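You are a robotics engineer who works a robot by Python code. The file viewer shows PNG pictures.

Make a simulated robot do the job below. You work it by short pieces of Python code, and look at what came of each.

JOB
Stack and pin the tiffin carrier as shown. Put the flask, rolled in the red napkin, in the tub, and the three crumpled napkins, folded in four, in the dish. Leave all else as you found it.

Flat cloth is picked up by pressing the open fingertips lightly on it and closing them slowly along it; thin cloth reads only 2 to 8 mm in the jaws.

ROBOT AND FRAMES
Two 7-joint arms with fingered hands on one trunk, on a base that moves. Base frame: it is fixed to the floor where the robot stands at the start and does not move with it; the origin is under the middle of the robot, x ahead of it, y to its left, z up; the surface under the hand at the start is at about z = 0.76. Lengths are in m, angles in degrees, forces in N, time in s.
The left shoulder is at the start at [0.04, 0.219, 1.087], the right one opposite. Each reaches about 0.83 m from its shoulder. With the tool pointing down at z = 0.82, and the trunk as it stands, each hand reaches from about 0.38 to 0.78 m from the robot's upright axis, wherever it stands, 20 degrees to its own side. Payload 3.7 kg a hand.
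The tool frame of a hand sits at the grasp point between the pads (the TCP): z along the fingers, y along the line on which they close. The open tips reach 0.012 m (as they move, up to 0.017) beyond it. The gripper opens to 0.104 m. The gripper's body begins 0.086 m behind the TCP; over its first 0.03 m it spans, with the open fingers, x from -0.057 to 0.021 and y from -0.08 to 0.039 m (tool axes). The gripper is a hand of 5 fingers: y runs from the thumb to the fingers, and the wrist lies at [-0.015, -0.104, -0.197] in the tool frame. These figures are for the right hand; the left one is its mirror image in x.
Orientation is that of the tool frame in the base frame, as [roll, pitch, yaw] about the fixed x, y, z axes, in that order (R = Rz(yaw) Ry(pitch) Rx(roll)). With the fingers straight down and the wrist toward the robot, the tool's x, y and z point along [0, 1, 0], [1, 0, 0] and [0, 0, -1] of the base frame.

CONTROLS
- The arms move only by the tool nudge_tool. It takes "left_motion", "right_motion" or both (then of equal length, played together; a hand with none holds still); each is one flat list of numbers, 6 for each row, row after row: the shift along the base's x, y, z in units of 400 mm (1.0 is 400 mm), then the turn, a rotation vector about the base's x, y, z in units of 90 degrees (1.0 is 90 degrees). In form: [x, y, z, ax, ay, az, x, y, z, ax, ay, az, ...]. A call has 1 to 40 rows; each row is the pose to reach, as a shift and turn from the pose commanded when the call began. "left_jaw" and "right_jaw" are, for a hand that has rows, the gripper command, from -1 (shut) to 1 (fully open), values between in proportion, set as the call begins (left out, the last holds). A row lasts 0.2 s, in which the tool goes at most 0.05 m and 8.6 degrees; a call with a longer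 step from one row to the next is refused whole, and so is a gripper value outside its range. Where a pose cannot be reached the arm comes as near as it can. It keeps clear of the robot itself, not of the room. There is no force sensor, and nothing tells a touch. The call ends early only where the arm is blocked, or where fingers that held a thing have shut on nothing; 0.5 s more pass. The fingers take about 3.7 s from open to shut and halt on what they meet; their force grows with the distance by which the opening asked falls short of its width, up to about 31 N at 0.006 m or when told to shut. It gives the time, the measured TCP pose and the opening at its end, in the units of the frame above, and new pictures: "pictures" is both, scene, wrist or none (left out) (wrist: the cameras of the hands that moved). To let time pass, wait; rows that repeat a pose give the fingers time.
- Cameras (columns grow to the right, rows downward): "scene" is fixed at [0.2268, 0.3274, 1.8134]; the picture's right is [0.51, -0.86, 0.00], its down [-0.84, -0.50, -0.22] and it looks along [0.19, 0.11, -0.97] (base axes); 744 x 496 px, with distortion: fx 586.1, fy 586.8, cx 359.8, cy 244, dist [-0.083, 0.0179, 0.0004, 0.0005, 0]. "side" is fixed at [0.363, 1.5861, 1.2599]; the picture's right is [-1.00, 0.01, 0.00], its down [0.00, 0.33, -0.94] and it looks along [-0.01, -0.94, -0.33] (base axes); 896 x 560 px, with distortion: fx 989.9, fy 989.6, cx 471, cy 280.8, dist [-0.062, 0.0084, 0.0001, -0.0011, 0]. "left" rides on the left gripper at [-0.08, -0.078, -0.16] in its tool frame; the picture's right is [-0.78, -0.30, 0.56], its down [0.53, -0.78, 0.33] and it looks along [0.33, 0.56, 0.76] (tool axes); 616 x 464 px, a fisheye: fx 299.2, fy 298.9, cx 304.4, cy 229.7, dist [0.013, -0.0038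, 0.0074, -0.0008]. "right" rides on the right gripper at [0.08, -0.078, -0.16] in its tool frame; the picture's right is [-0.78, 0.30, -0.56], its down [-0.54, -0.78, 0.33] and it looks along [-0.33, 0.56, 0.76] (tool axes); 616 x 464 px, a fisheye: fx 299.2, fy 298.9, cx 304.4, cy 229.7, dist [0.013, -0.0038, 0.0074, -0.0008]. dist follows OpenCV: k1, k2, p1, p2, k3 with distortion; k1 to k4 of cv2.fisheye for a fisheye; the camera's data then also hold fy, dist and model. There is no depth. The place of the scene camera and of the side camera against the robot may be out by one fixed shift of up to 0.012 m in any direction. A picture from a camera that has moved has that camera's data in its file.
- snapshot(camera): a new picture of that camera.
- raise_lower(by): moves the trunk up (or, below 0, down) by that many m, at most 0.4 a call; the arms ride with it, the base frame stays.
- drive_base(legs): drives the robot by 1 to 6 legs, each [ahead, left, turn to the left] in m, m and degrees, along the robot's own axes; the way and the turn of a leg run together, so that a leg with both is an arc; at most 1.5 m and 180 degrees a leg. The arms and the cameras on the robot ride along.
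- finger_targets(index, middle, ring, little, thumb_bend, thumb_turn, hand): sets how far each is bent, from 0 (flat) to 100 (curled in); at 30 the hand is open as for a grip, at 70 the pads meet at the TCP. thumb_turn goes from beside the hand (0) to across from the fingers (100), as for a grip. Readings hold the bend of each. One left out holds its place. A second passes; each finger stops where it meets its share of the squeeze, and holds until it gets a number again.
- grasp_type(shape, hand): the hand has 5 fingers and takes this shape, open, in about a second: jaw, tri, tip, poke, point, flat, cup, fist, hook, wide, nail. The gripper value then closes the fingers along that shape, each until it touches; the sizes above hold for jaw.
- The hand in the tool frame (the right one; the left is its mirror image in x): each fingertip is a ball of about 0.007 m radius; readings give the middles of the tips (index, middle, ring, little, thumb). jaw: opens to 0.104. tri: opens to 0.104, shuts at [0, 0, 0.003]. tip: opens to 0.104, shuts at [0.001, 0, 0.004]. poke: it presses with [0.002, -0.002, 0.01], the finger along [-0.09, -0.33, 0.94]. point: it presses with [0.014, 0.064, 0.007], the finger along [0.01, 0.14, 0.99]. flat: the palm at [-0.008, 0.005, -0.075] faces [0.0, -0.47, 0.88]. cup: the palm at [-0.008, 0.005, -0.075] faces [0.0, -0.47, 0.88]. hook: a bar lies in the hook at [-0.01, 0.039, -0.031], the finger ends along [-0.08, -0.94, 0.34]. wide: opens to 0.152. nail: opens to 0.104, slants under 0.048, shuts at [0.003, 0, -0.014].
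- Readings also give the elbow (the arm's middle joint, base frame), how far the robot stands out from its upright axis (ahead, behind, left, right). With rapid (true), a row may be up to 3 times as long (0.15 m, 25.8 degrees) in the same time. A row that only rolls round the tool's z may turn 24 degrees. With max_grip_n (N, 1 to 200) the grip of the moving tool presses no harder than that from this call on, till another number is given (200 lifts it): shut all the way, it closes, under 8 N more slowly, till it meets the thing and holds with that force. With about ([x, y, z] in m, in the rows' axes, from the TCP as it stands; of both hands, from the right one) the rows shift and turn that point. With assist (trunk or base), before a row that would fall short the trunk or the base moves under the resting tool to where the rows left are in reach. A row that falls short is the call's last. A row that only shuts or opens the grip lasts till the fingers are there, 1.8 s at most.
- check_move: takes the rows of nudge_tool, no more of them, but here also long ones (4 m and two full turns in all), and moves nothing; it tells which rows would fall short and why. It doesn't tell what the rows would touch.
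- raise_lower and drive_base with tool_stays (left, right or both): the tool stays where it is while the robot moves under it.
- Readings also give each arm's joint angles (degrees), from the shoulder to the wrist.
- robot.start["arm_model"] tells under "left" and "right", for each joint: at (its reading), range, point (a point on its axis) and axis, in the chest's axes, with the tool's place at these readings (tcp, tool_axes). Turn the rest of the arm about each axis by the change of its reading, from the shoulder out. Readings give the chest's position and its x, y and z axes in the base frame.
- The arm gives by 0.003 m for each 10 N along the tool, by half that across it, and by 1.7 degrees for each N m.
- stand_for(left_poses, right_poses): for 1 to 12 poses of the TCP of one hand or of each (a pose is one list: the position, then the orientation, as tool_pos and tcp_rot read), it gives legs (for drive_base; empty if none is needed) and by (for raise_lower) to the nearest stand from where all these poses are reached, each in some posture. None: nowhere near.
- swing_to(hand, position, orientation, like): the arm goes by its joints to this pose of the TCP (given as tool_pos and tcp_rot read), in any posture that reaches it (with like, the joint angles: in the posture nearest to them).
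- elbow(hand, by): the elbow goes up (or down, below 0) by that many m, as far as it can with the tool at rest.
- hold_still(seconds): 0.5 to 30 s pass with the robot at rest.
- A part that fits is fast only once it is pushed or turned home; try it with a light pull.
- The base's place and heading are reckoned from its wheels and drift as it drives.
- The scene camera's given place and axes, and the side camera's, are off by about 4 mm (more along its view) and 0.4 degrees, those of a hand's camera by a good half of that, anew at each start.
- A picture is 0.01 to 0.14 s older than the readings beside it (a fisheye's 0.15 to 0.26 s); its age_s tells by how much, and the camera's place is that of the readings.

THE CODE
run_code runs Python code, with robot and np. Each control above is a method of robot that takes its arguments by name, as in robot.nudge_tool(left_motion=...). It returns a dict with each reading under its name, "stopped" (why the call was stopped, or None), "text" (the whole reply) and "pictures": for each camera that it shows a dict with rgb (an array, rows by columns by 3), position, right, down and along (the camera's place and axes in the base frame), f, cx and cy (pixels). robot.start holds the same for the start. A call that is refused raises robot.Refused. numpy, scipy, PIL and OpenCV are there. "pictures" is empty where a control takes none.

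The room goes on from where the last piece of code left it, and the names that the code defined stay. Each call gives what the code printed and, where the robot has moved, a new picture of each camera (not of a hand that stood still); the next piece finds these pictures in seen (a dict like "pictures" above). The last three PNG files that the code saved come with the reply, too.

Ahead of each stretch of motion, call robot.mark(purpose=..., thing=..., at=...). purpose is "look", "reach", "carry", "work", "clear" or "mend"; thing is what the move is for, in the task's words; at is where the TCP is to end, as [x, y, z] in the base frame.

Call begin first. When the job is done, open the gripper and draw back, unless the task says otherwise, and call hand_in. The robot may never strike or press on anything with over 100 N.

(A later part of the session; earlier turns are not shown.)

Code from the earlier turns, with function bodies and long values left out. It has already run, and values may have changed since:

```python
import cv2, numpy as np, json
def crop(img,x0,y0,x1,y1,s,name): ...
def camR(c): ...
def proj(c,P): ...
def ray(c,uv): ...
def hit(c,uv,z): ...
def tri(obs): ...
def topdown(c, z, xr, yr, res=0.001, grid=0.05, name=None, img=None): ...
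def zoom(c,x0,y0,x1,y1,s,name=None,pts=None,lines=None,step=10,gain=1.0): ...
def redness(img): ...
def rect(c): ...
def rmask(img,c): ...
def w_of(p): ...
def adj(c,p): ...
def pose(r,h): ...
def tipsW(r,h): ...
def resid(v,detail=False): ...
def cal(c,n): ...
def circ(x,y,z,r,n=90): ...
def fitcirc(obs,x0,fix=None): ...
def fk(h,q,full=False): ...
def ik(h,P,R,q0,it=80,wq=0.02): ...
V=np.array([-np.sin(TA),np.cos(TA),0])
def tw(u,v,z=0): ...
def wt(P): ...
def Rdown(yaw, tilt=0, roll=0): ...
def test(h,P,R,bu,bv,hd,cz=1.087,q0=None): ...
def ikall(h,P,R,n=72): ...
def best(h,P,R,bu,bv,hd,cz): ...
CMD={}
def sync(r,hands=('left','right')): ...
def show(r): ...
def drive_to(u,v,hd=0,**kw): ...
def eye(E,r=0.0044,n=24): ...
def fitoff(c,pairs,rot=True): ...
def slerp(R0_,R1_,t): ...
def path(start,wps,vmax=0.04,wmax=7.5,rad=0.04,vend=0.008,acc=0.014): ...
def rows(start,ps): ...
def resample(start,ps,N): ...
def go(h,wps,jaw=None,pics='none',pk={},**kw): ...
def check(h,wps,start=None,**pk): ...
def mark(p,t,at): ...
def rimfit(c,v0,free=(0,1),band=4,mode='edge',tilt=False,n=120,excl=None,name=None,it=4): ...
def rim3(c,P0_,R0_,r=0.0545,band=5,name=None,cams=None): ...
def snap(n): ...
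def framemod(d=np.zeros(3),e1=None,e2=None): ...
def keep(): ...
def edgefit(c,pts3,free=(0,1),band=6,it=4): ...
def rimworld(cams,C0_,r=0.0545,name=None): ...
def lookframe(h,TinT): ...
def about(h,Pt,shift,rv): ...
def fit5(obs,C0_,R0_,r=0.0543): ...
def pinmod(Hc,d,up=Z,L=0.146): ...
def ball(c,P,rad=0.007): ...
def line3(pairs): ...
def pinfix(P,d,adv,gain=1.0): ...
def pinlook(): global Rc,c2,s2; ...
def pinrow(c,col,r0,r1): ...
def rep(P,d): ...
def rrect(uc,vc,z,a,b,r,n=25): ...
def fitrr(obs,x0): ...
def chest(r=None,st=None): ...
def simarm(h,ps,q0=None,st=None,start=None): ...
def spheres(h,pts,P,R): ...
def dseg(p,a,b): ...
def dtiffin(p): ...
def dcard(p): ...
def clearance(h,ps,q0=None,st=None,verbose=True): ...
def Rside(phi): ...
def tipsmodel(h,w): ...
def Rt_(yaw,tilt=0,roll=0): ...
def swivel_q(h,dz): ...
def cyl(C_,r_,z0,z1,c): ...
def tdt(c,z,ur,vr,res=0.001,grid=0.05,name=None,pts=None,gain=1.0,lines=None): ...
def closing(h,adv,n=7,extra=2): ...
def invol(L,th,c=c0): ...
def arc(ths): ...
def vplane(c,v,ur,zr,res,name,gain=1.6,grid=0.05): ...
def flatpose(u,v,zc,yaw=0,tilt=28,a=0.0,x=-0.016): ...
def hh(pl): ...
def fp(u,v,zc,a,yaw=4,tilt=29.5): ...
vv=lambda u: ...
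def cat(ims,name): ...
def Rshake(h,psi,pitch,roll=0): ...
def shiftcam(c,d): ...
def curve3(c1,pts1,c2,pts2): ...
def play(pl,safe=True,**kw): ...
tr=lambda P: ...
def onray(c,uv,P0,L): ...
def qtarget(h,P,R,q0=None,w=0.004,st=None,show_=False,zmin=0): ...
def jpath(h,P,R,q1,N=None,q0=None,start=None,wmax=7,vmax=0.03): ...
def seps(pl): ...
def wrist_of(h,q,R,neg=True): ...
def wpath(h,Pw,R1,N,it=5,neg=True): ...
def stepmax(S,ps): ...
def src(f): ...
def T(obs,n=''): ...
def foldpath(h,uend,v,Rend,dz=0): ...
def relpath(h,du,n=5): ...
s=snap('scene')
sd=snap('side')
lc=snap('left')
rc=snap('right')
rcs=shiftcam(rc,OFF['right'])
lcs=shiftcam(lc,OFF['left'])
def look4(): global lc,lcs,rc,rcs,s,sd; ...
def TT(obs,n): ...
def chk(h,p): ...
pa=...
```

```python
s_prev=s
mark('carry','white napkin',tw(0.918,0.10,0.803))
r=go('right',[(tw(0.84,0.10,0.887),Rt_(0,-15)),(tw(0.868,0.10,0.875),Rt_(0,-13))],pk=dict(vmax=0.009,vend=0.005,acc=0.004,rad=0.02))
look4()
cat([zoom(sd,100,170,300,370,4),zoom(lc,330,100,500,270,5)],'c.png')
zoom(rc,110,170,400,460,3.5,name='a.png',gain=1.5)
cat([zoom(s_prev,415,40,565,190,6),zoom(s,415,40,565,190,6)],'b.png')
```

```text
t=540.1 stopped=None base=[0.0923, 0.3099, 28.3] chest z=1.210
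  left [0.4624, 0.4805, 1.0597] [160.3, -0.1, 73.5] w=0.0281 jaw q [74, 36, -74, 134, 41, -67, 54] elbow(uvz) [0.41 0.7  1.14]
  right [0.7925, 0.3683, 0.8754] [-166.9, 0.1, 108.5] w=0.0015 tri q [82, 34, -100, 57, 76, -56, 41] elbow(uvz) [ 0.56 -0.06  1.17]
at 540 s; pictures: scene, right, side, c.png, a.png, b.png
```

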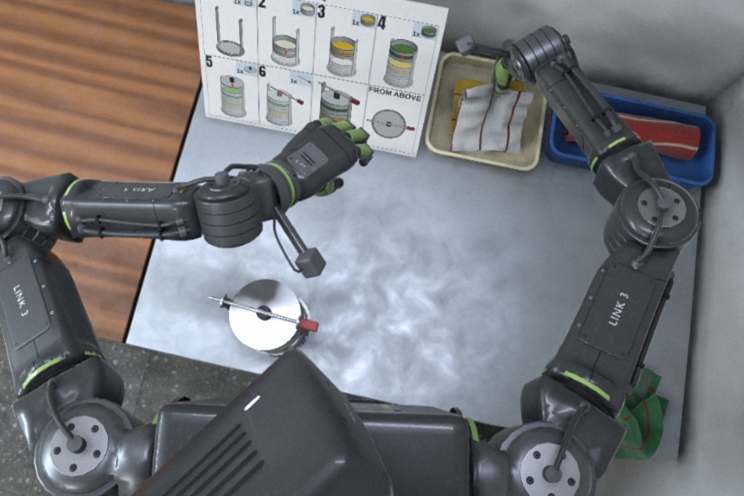

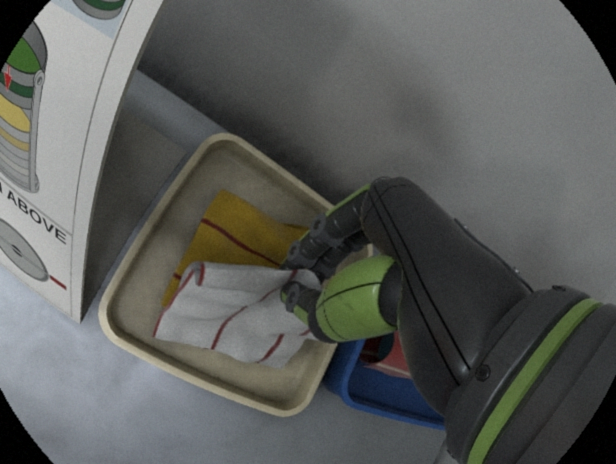

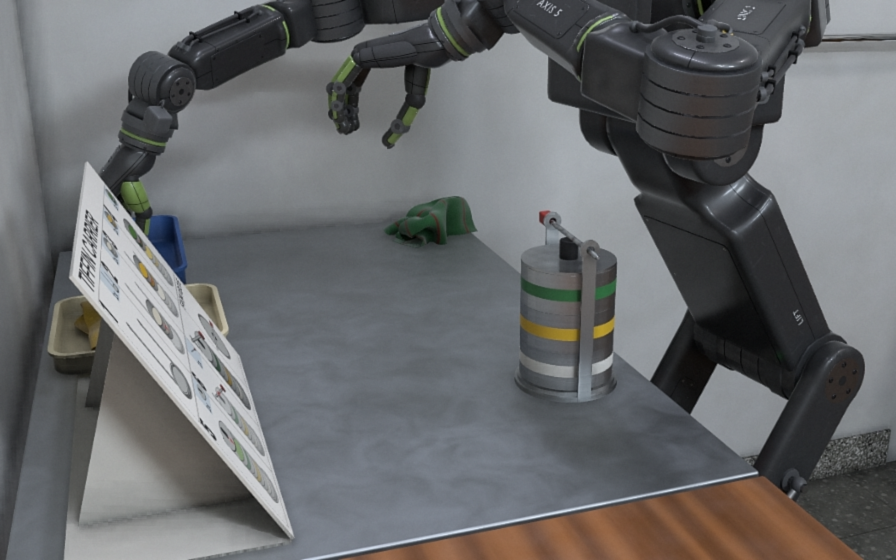

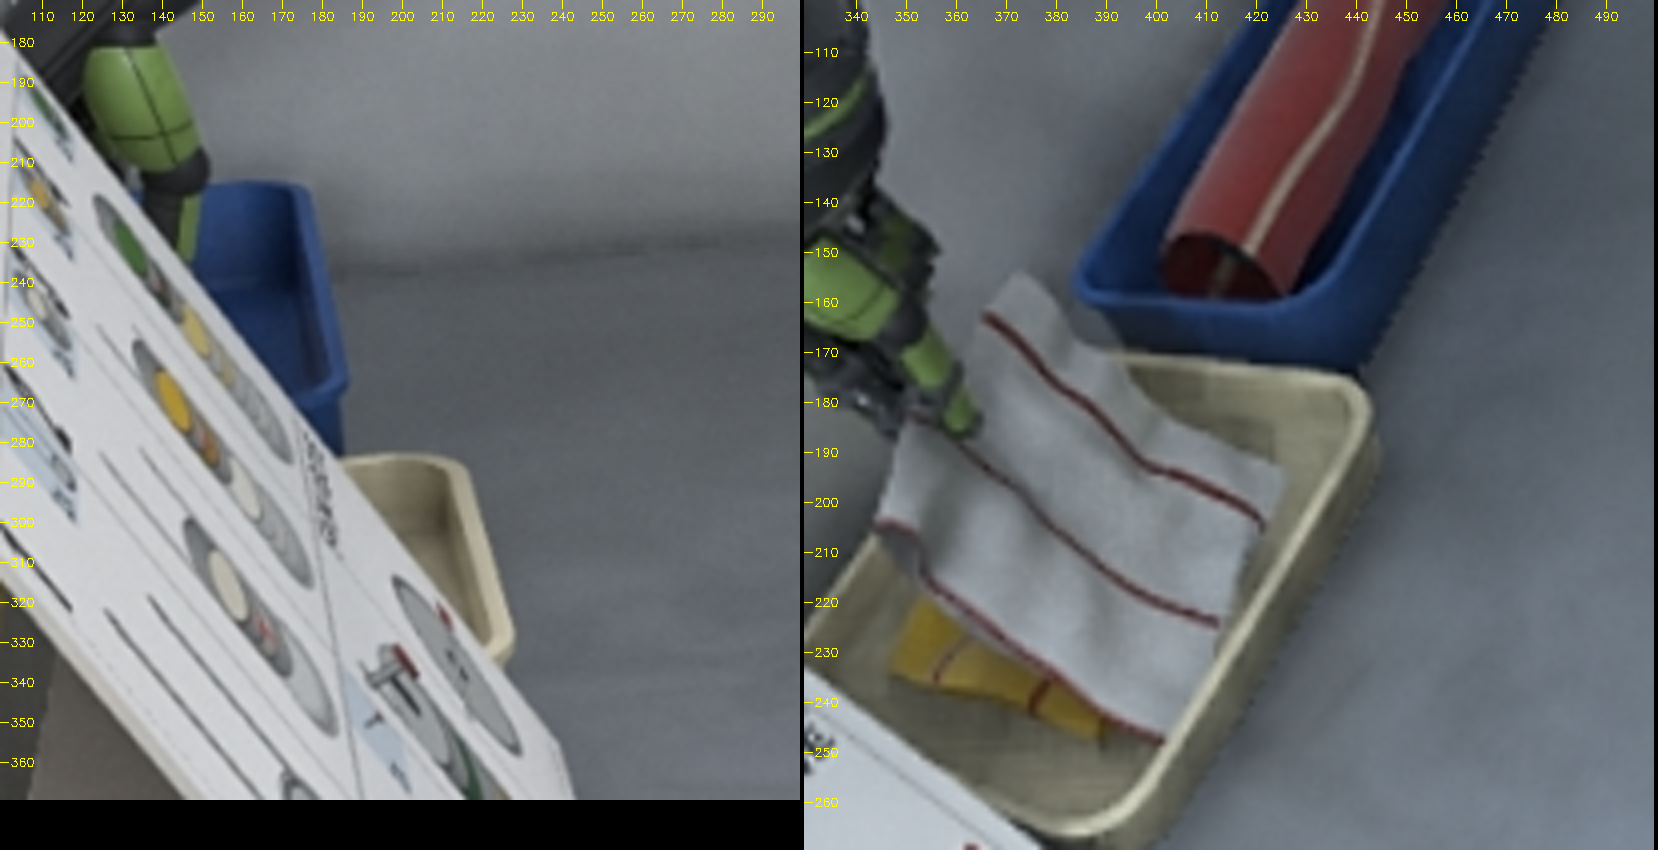

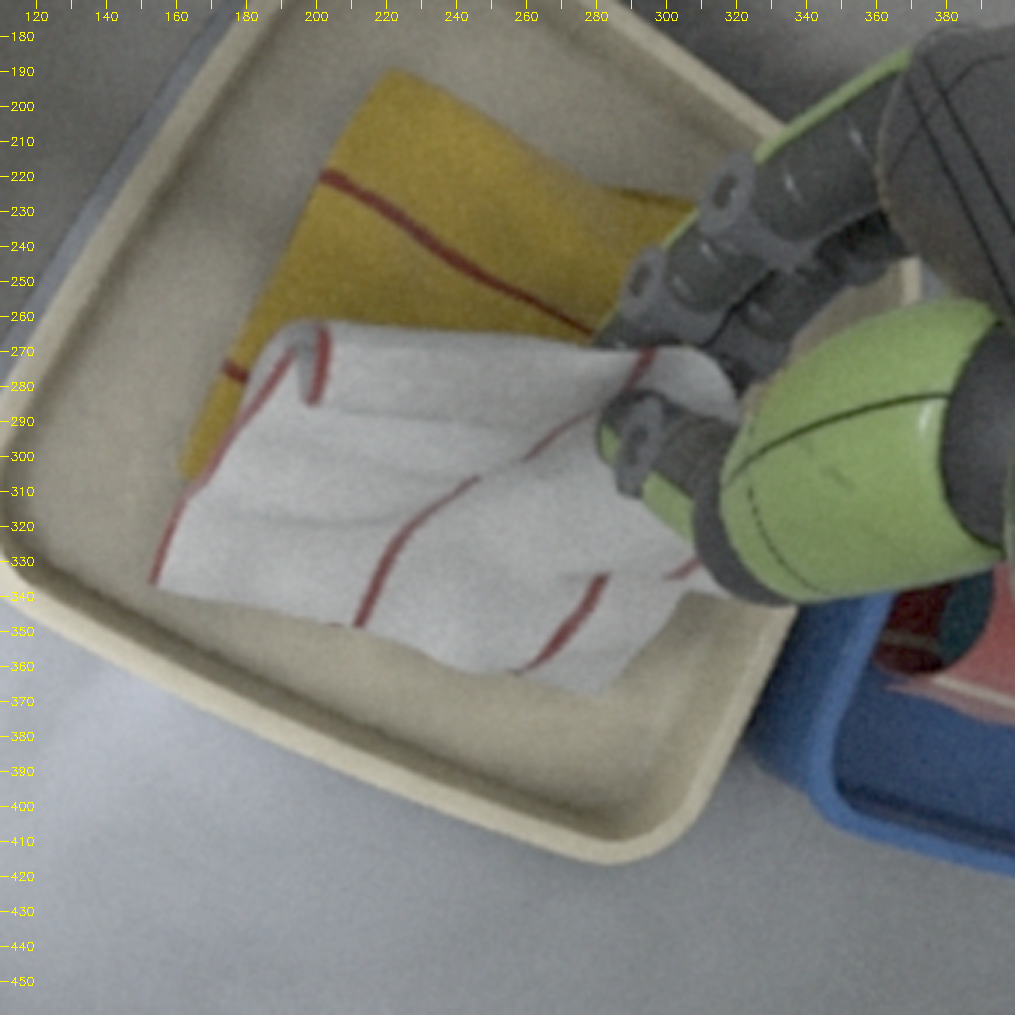

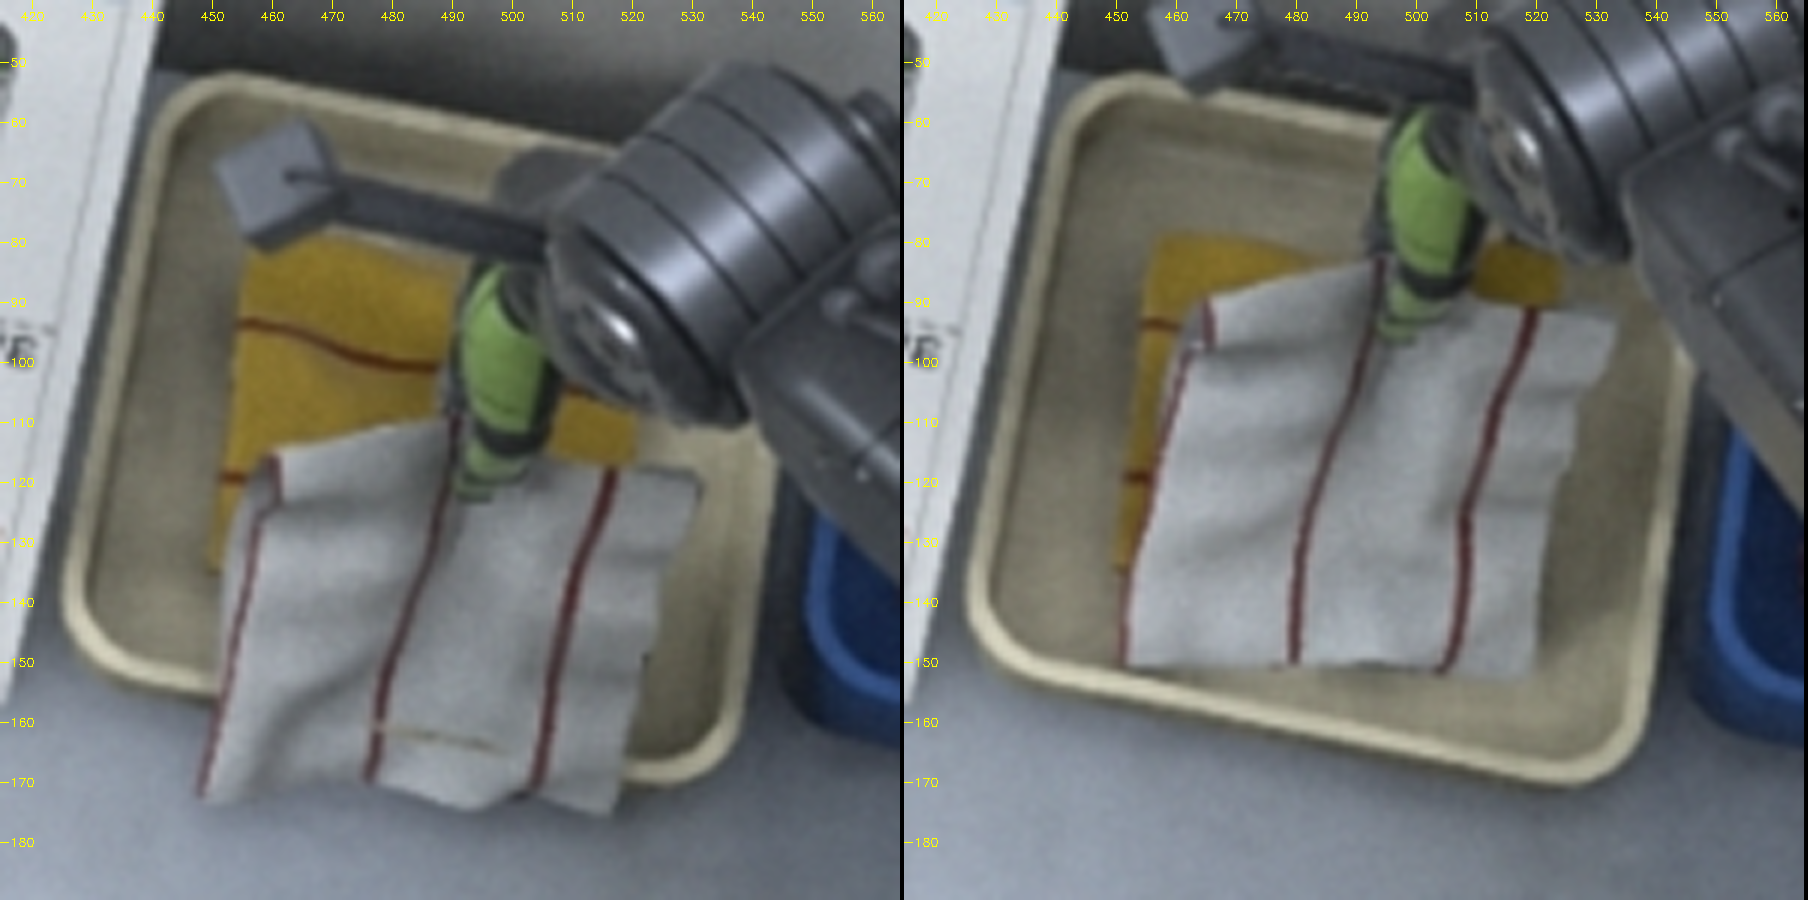

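```python
p=path(CMD['right'],[(tw(0.903,0.099,0.842),Rt_(0,-8)),(tw(0.922,0.098,0.800),Rt_(0,-2))],vmax=0.012,vend=0.004,acc=0.004,rad=0.025)
print(clearance('right',p,verbose=False)[0])
r=play({'right':p})
look4()
cat([zoom(sd,30,230,200,390,4),zoom(lc,310,130,470,280,5)],'c.png')
zoom(rc,90,170,400,464,3.4,name='a.png',gain=1.5)
zoom(s,415,40,565,190,6,name='b.png')
```

```text
{'tiffin': (0.303, 'upper', 8), 'wall': (0.233, 'elbow', 0), 'card': (0.022, 'cam', 8), 'table': (0.088, 'knuckle', 8)}
t=542.4 stopped=None base=[0.0923, 0.3099, 28.3] chest z=1.210
  left [0.4623, 0.4806, 1.0597] [160.3, 0.0, 73.5] w=0.0281 jaw q [74, 36, -74, 134, 41, -67, 54] elbow(uvz) [0.41 0.7  1.14]
  right [0.845, 0.3838, 0.7999] [-177.7, 0.1, 108.4] w=0.0015 tri q [72, 23, -97, 34, 71, -37, 35] elbow(uvz) [ 0.56 -0.    1.11]
at 543 s; pictures: scene, right, side, c.png, a.png, b.png
```

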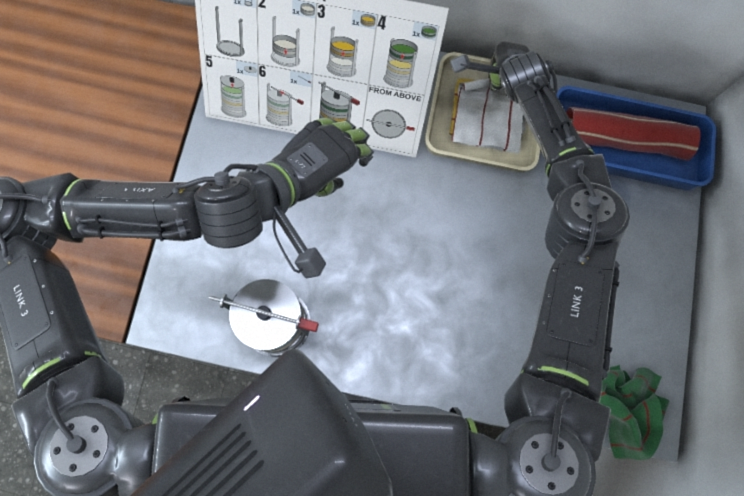

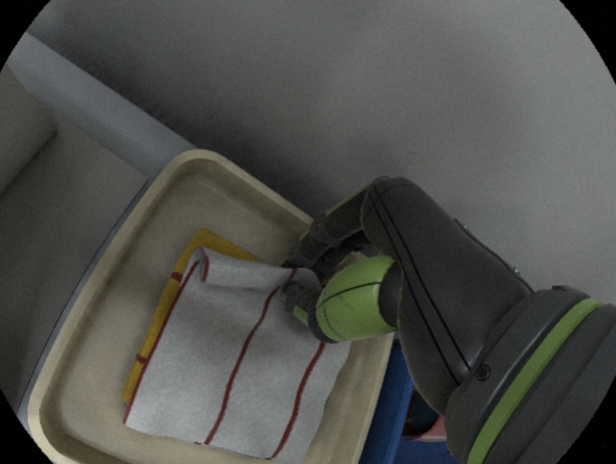

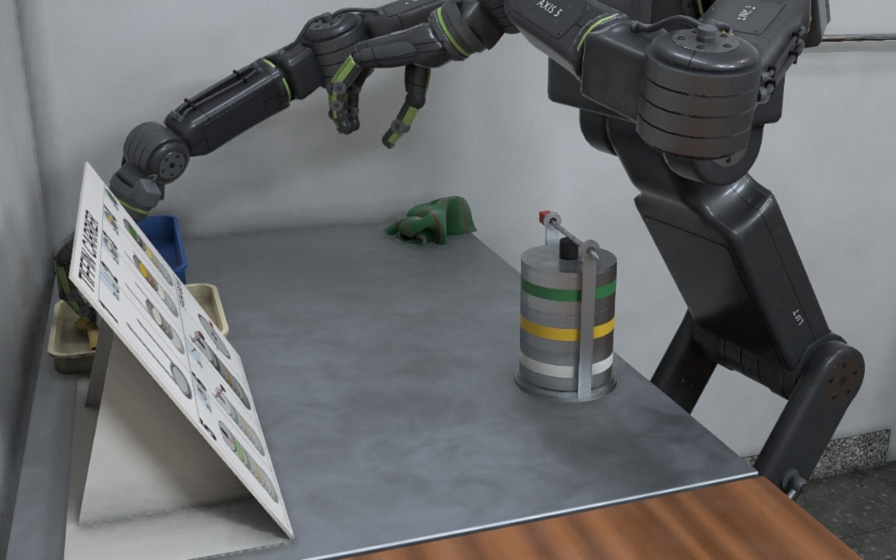

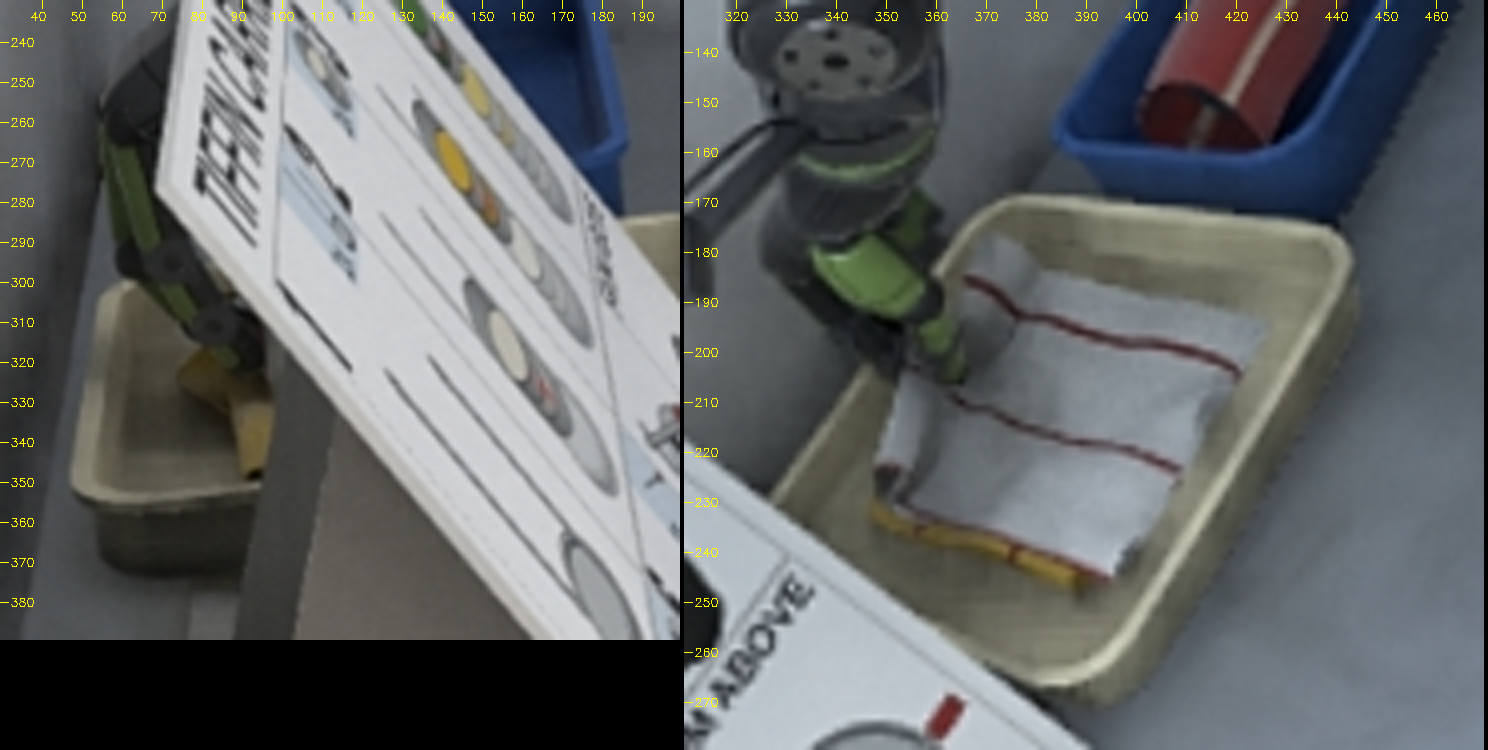

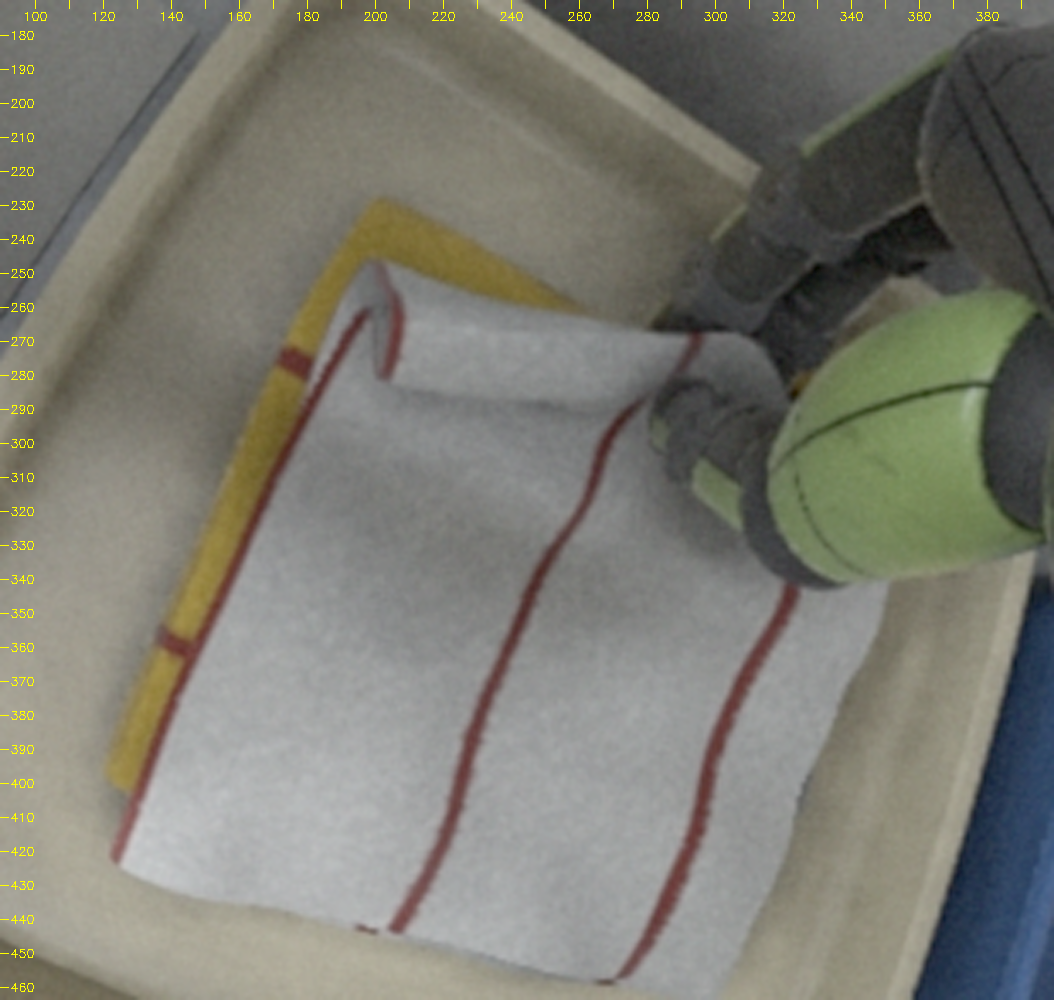

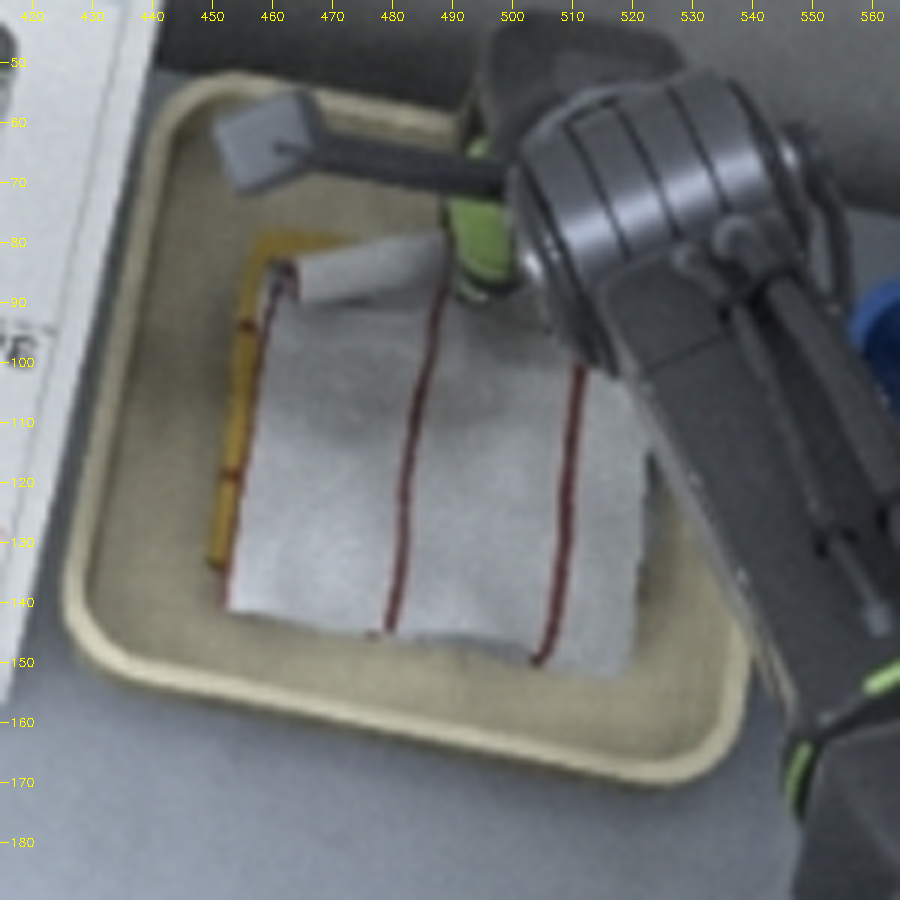

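```python
P0,R0=CMD['right']
p=path(CMD['right'],[(tw(0.933,0.098,0.800),Rt_(2,8))],vmax=0.003,wmax=2,vend=0.002,acc=0.002)
p+=path(p[-1],[(tw(0.946,0.098,0.803),Rt_(3,16),0.004),(tw(0.943,0.098,0.83),Rt_(3,16),0.01),(tw(0.90,0.085,0.885),Rt_(5,14),0.018)],wmax=3,rad=0.008,vend=0.008,acc=0.004)
print(len(p),clearance('right',p,verbose=False)[0])
mark('clear','white napkin',tw(0.90,0.085,0.885))
r=play({'right':p},jaw={'right':0.026/0.052-1})
look4()
cat([zoom(sd,30,230,200,390,4),zoom(lc,310,130,470,280,5)],'c.png')
zoom(rc,110,170,400,460,3.5,name='a.png',gain=1.5)
zoom(s,415,40,565,190,6,name='b.png')
```

```text
18 {'tiffin': (0.305, 'upper', 0), 'wall': (0.171, 'elbow', 17), 'card': (0.024, 'cam', 0), 'table': (0.089, 'knuckle', 0)}
t=546.6 stopped=None base=[0.0922, 0.3099, 28.3] chest z=1.210
  left [0.4625, 0.4803, 1.0596] [160.3, -0.1, 73.5] w=0.0281 jaw q [74, 36, -74, 133, 41, -67, 54] elbow(uvz) [0.41 0.7  1.14]
  right [0.8276, 0.3642, 0.8852] [166.2, -0.1, 113.3] w=0.0281 tri q [80, 44, -104, 75, 35, -36, 72] elbow(uvz) [ 0.54 -0.11  1.16]
at 547 s; pictures: scene, right, side, c.png, a.png, b.png
```

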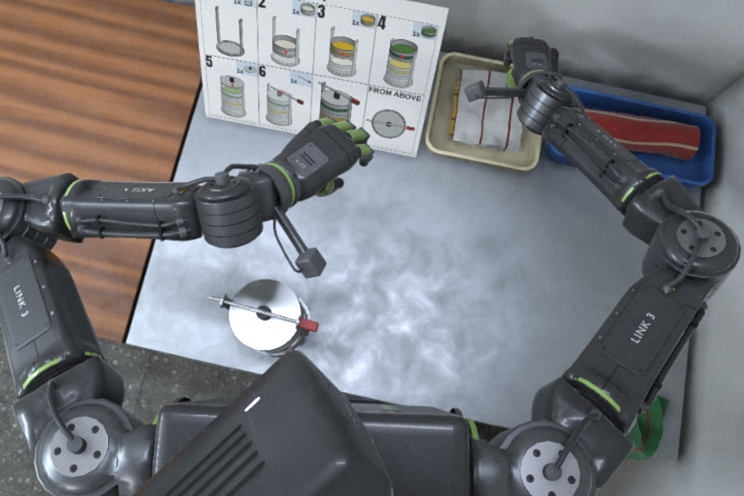

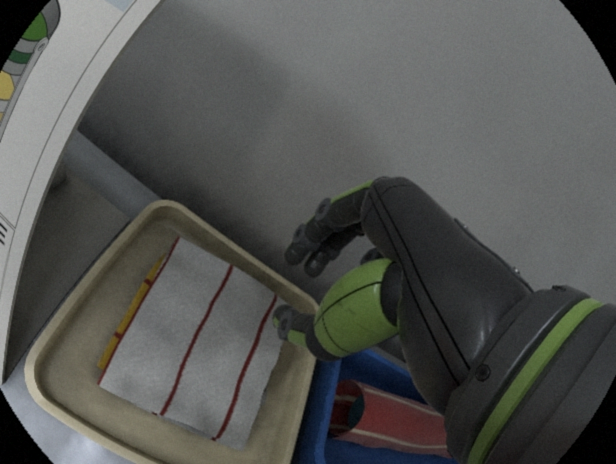

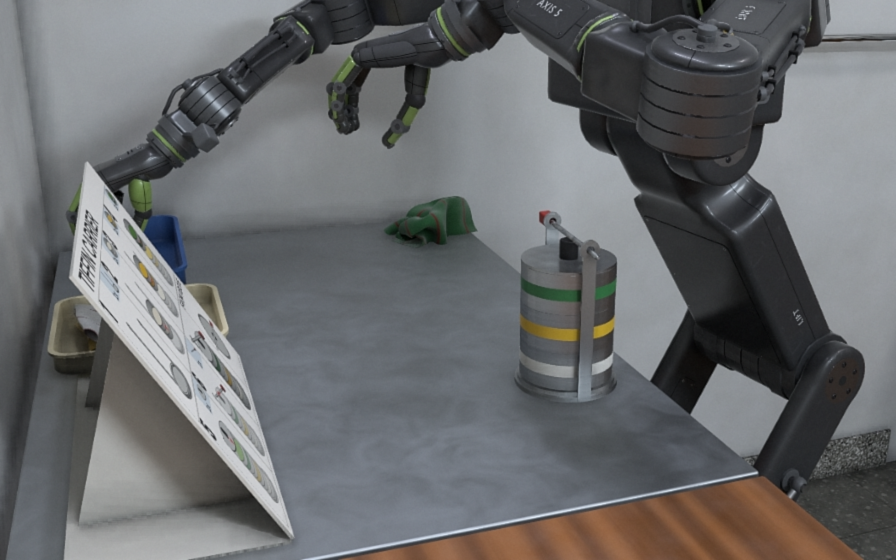

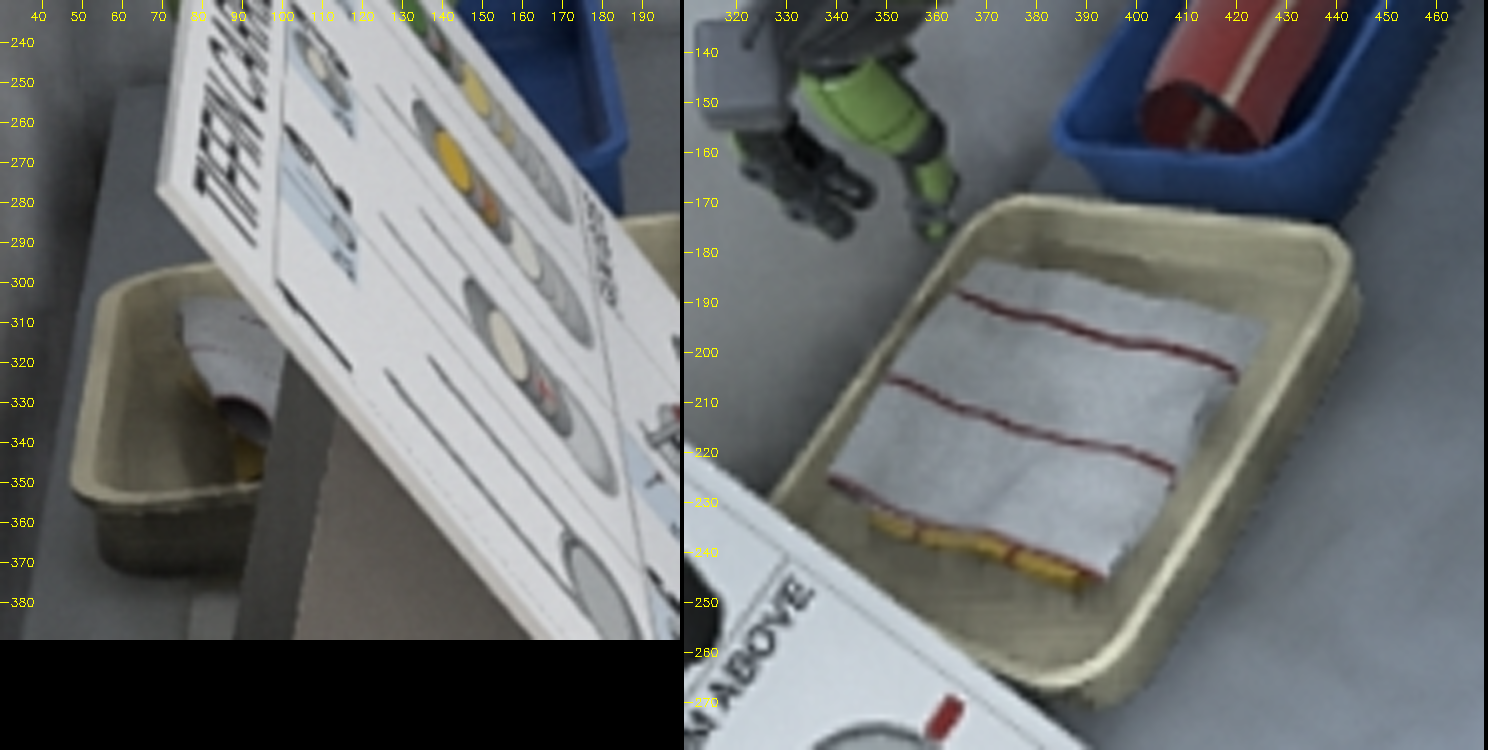

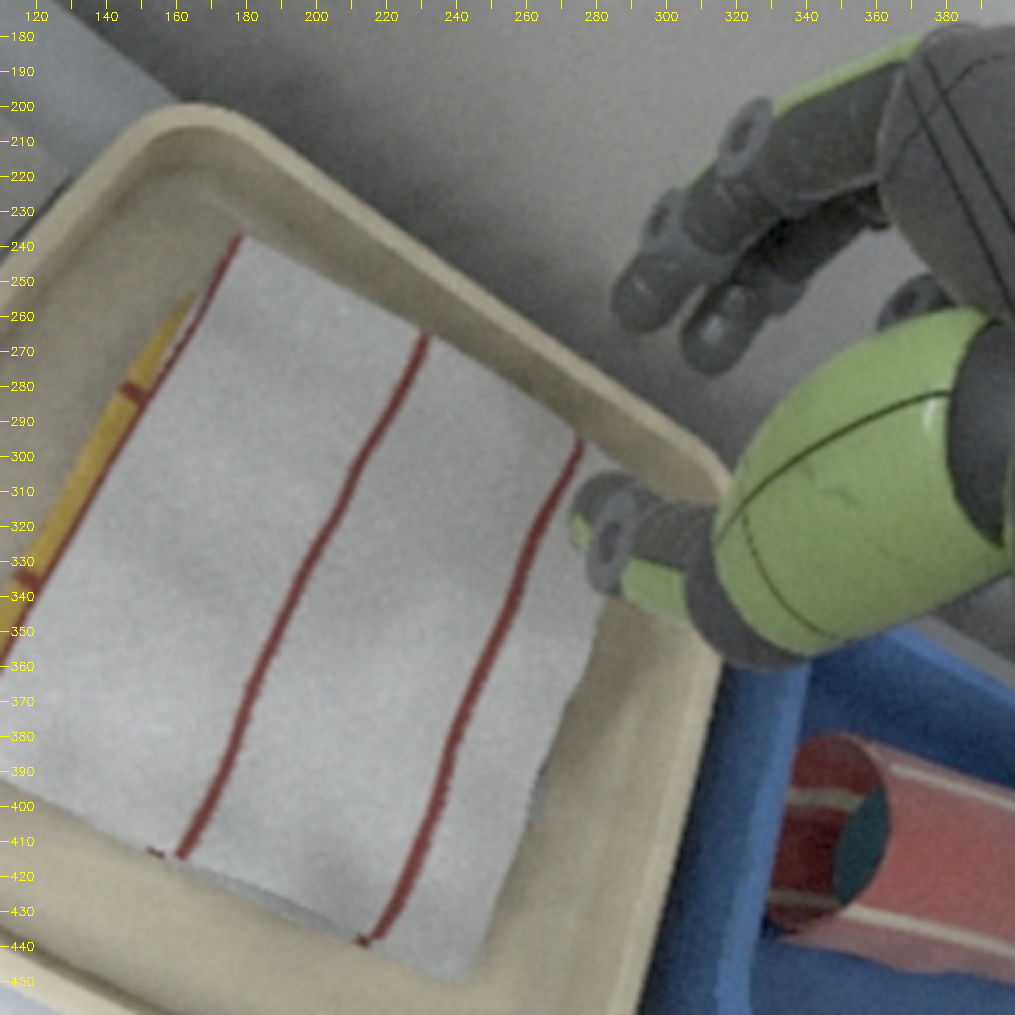

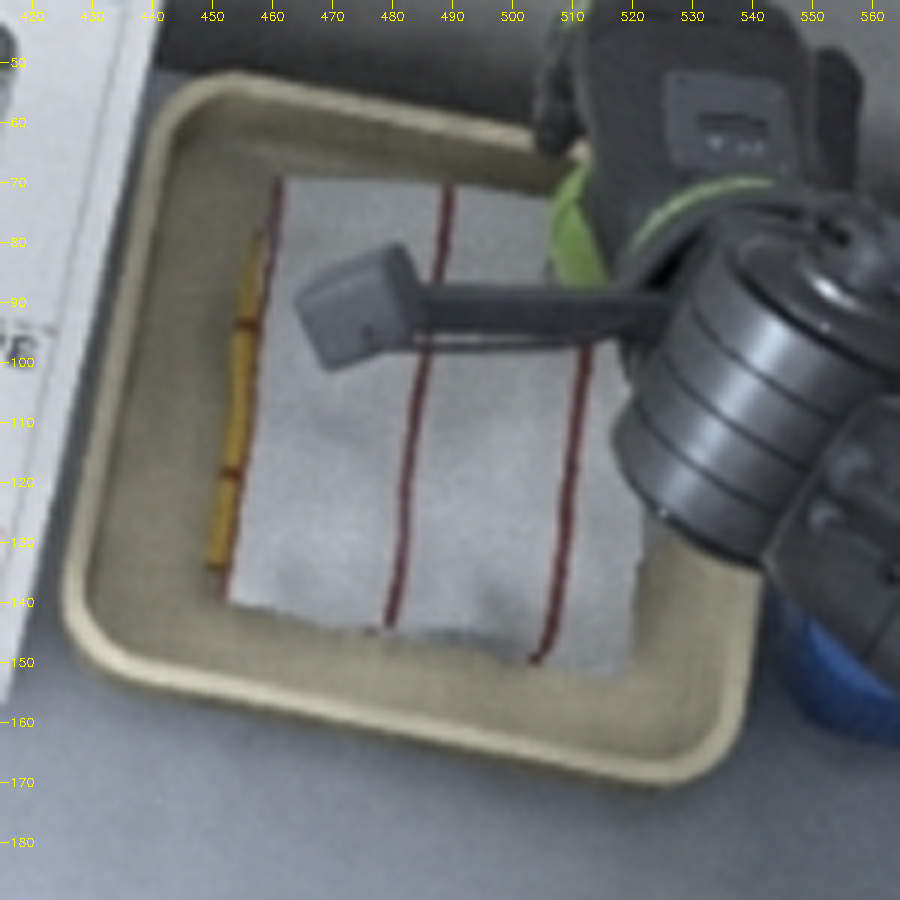

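```python
T([(s,(461,69)),(rcs,(178,237)),(lcs,(339,225))],'far left')
T([(s,(452.5,140)),(rcs,(99,385)),(lcs,(394,245))],'near left')
T([(s,(519,152)),(rcs,(242,451)),(lcs,(426,194))],'near right')
T([(rcs,(276,296)),(lcs,(365,188))],'far s1')
T([(s,(489.5,70)),(rcs,(232,265)),(lcs,(350,205))],'far s2')
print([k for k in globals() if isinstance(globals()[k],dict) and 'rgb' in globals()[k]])
zoom(sd,370,180,490,260,10,name='a.png',gain=1.6)
zoom(s,570,350,700,480,7,name='b.png',gain=1.6)
```

```text
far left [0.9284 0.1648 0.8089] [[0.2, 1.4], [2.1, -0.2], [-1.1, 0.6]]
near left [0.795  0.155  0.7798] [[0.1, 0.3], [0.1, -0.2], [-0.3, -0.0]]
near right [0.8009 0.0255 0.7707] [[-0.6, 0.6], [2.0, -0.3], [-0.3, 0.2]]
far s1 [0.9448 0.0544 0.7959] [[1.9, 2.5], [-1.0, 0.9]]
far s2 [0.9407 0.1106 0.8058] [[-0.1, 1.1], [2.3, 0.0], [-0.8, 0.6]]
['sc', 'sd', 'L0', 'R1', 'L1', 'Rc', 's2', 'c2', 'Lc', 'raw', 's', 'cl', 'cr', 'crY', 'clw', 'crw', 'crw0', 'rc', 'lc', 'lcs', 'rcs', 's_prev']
at 547 s; pictures: a.png, b.png
```

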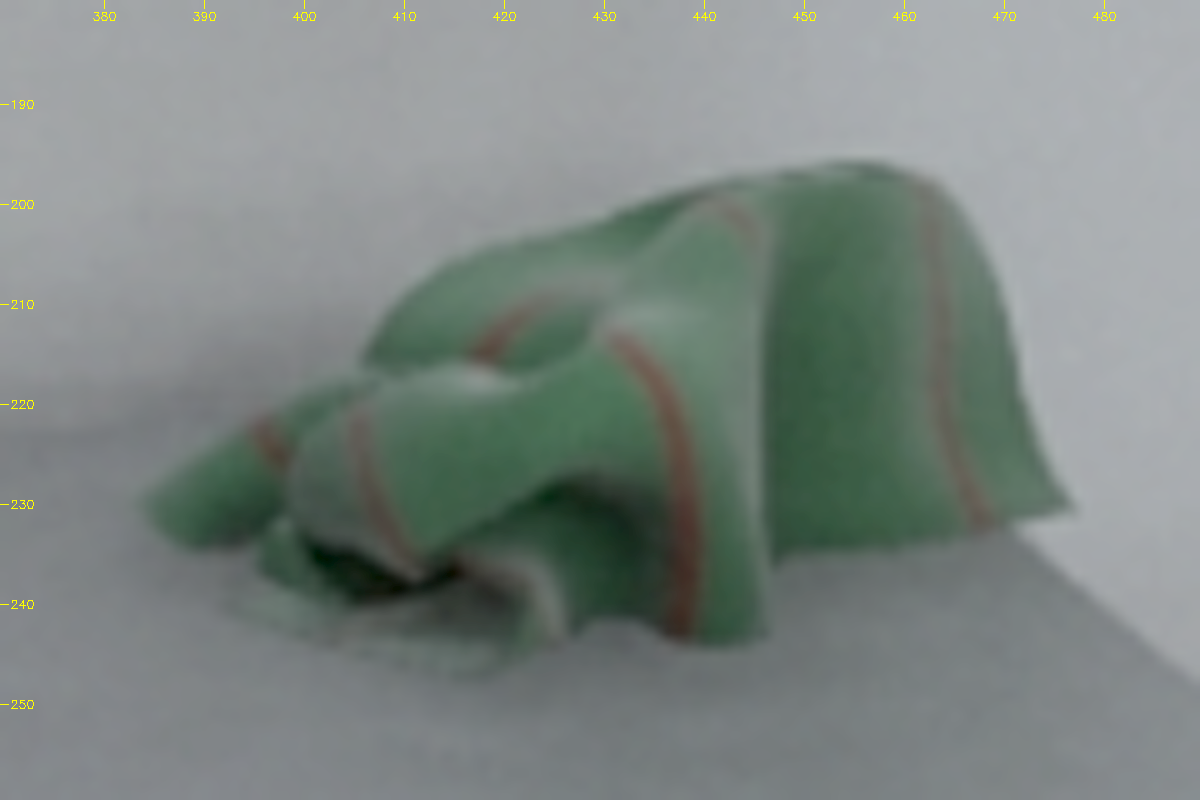

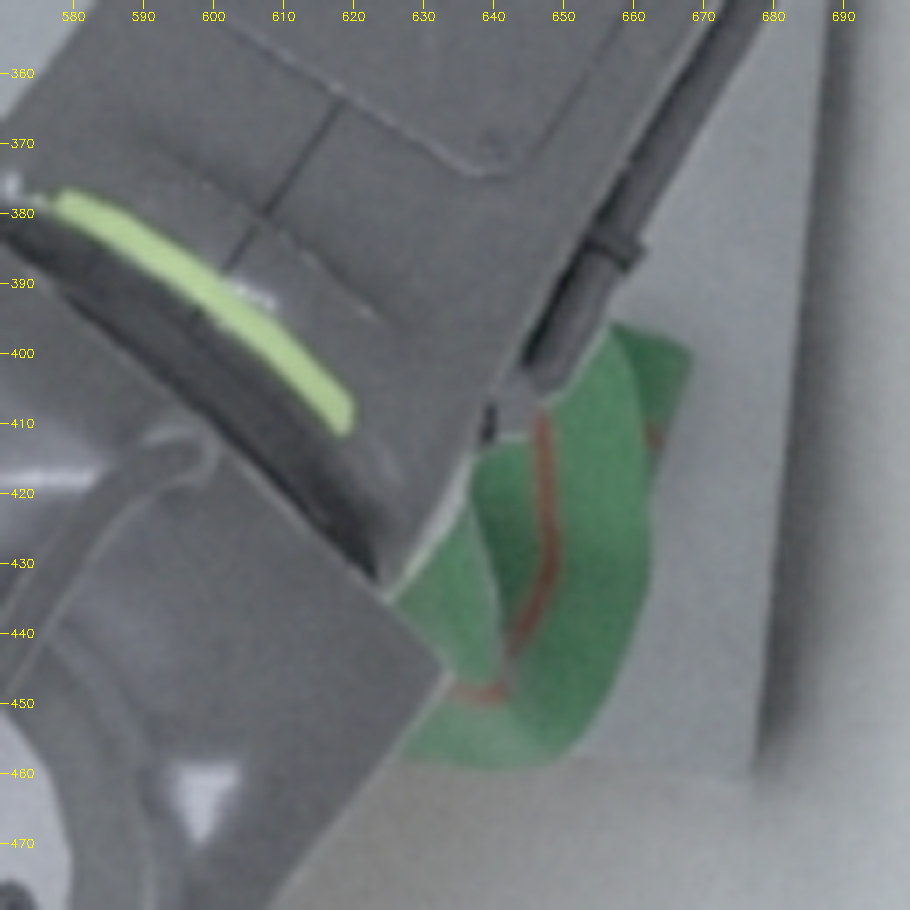

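```python
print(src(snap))
print(robot.start['pictures'].keys())
s0=robot.start['pictures']['scene']
print({k:(v if k!='rgb' else v.shape) for k,v in s0.items()}); print({k:(v if k!='rgb' else v.shape) for k,v in s.items()})
s0c=dict(s); s0c['rgb']=s0['rgb']
zoom(s0c,570,350,700,480,7,name='b.png',gain=1.6)
tdt(s0c,0.765,(0.25,0.48),(-0.35,-0.12),res=0.00025,grid=0.02,name='a.png',gain=1.6)
```

```text
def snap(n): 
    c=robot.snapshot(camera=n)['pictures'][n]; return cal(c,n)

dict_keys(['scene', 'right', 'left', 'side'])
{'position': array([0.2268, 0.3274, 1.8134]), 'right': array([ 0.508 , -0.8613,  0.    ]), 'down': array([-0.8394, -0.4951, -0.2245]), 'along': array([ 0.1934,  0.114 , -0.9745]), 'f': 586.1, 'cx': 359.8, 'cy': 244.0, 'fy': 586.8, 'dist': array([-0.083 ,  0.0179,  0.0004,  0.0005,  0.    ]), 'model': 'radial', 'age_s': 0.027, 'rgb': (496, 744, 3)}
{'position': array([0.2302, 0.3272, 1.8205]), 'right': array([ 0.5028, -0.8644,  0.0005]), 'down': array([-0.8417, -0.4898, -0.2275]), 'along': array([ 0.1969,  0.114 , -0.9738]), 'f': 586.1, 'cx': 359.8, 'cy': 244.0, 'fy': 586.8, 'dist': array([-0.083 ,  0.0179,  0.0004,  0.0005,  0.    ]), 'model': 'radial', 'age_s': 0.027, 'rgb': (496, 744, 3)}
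at 547 s; pictures: b.png, a.png
```

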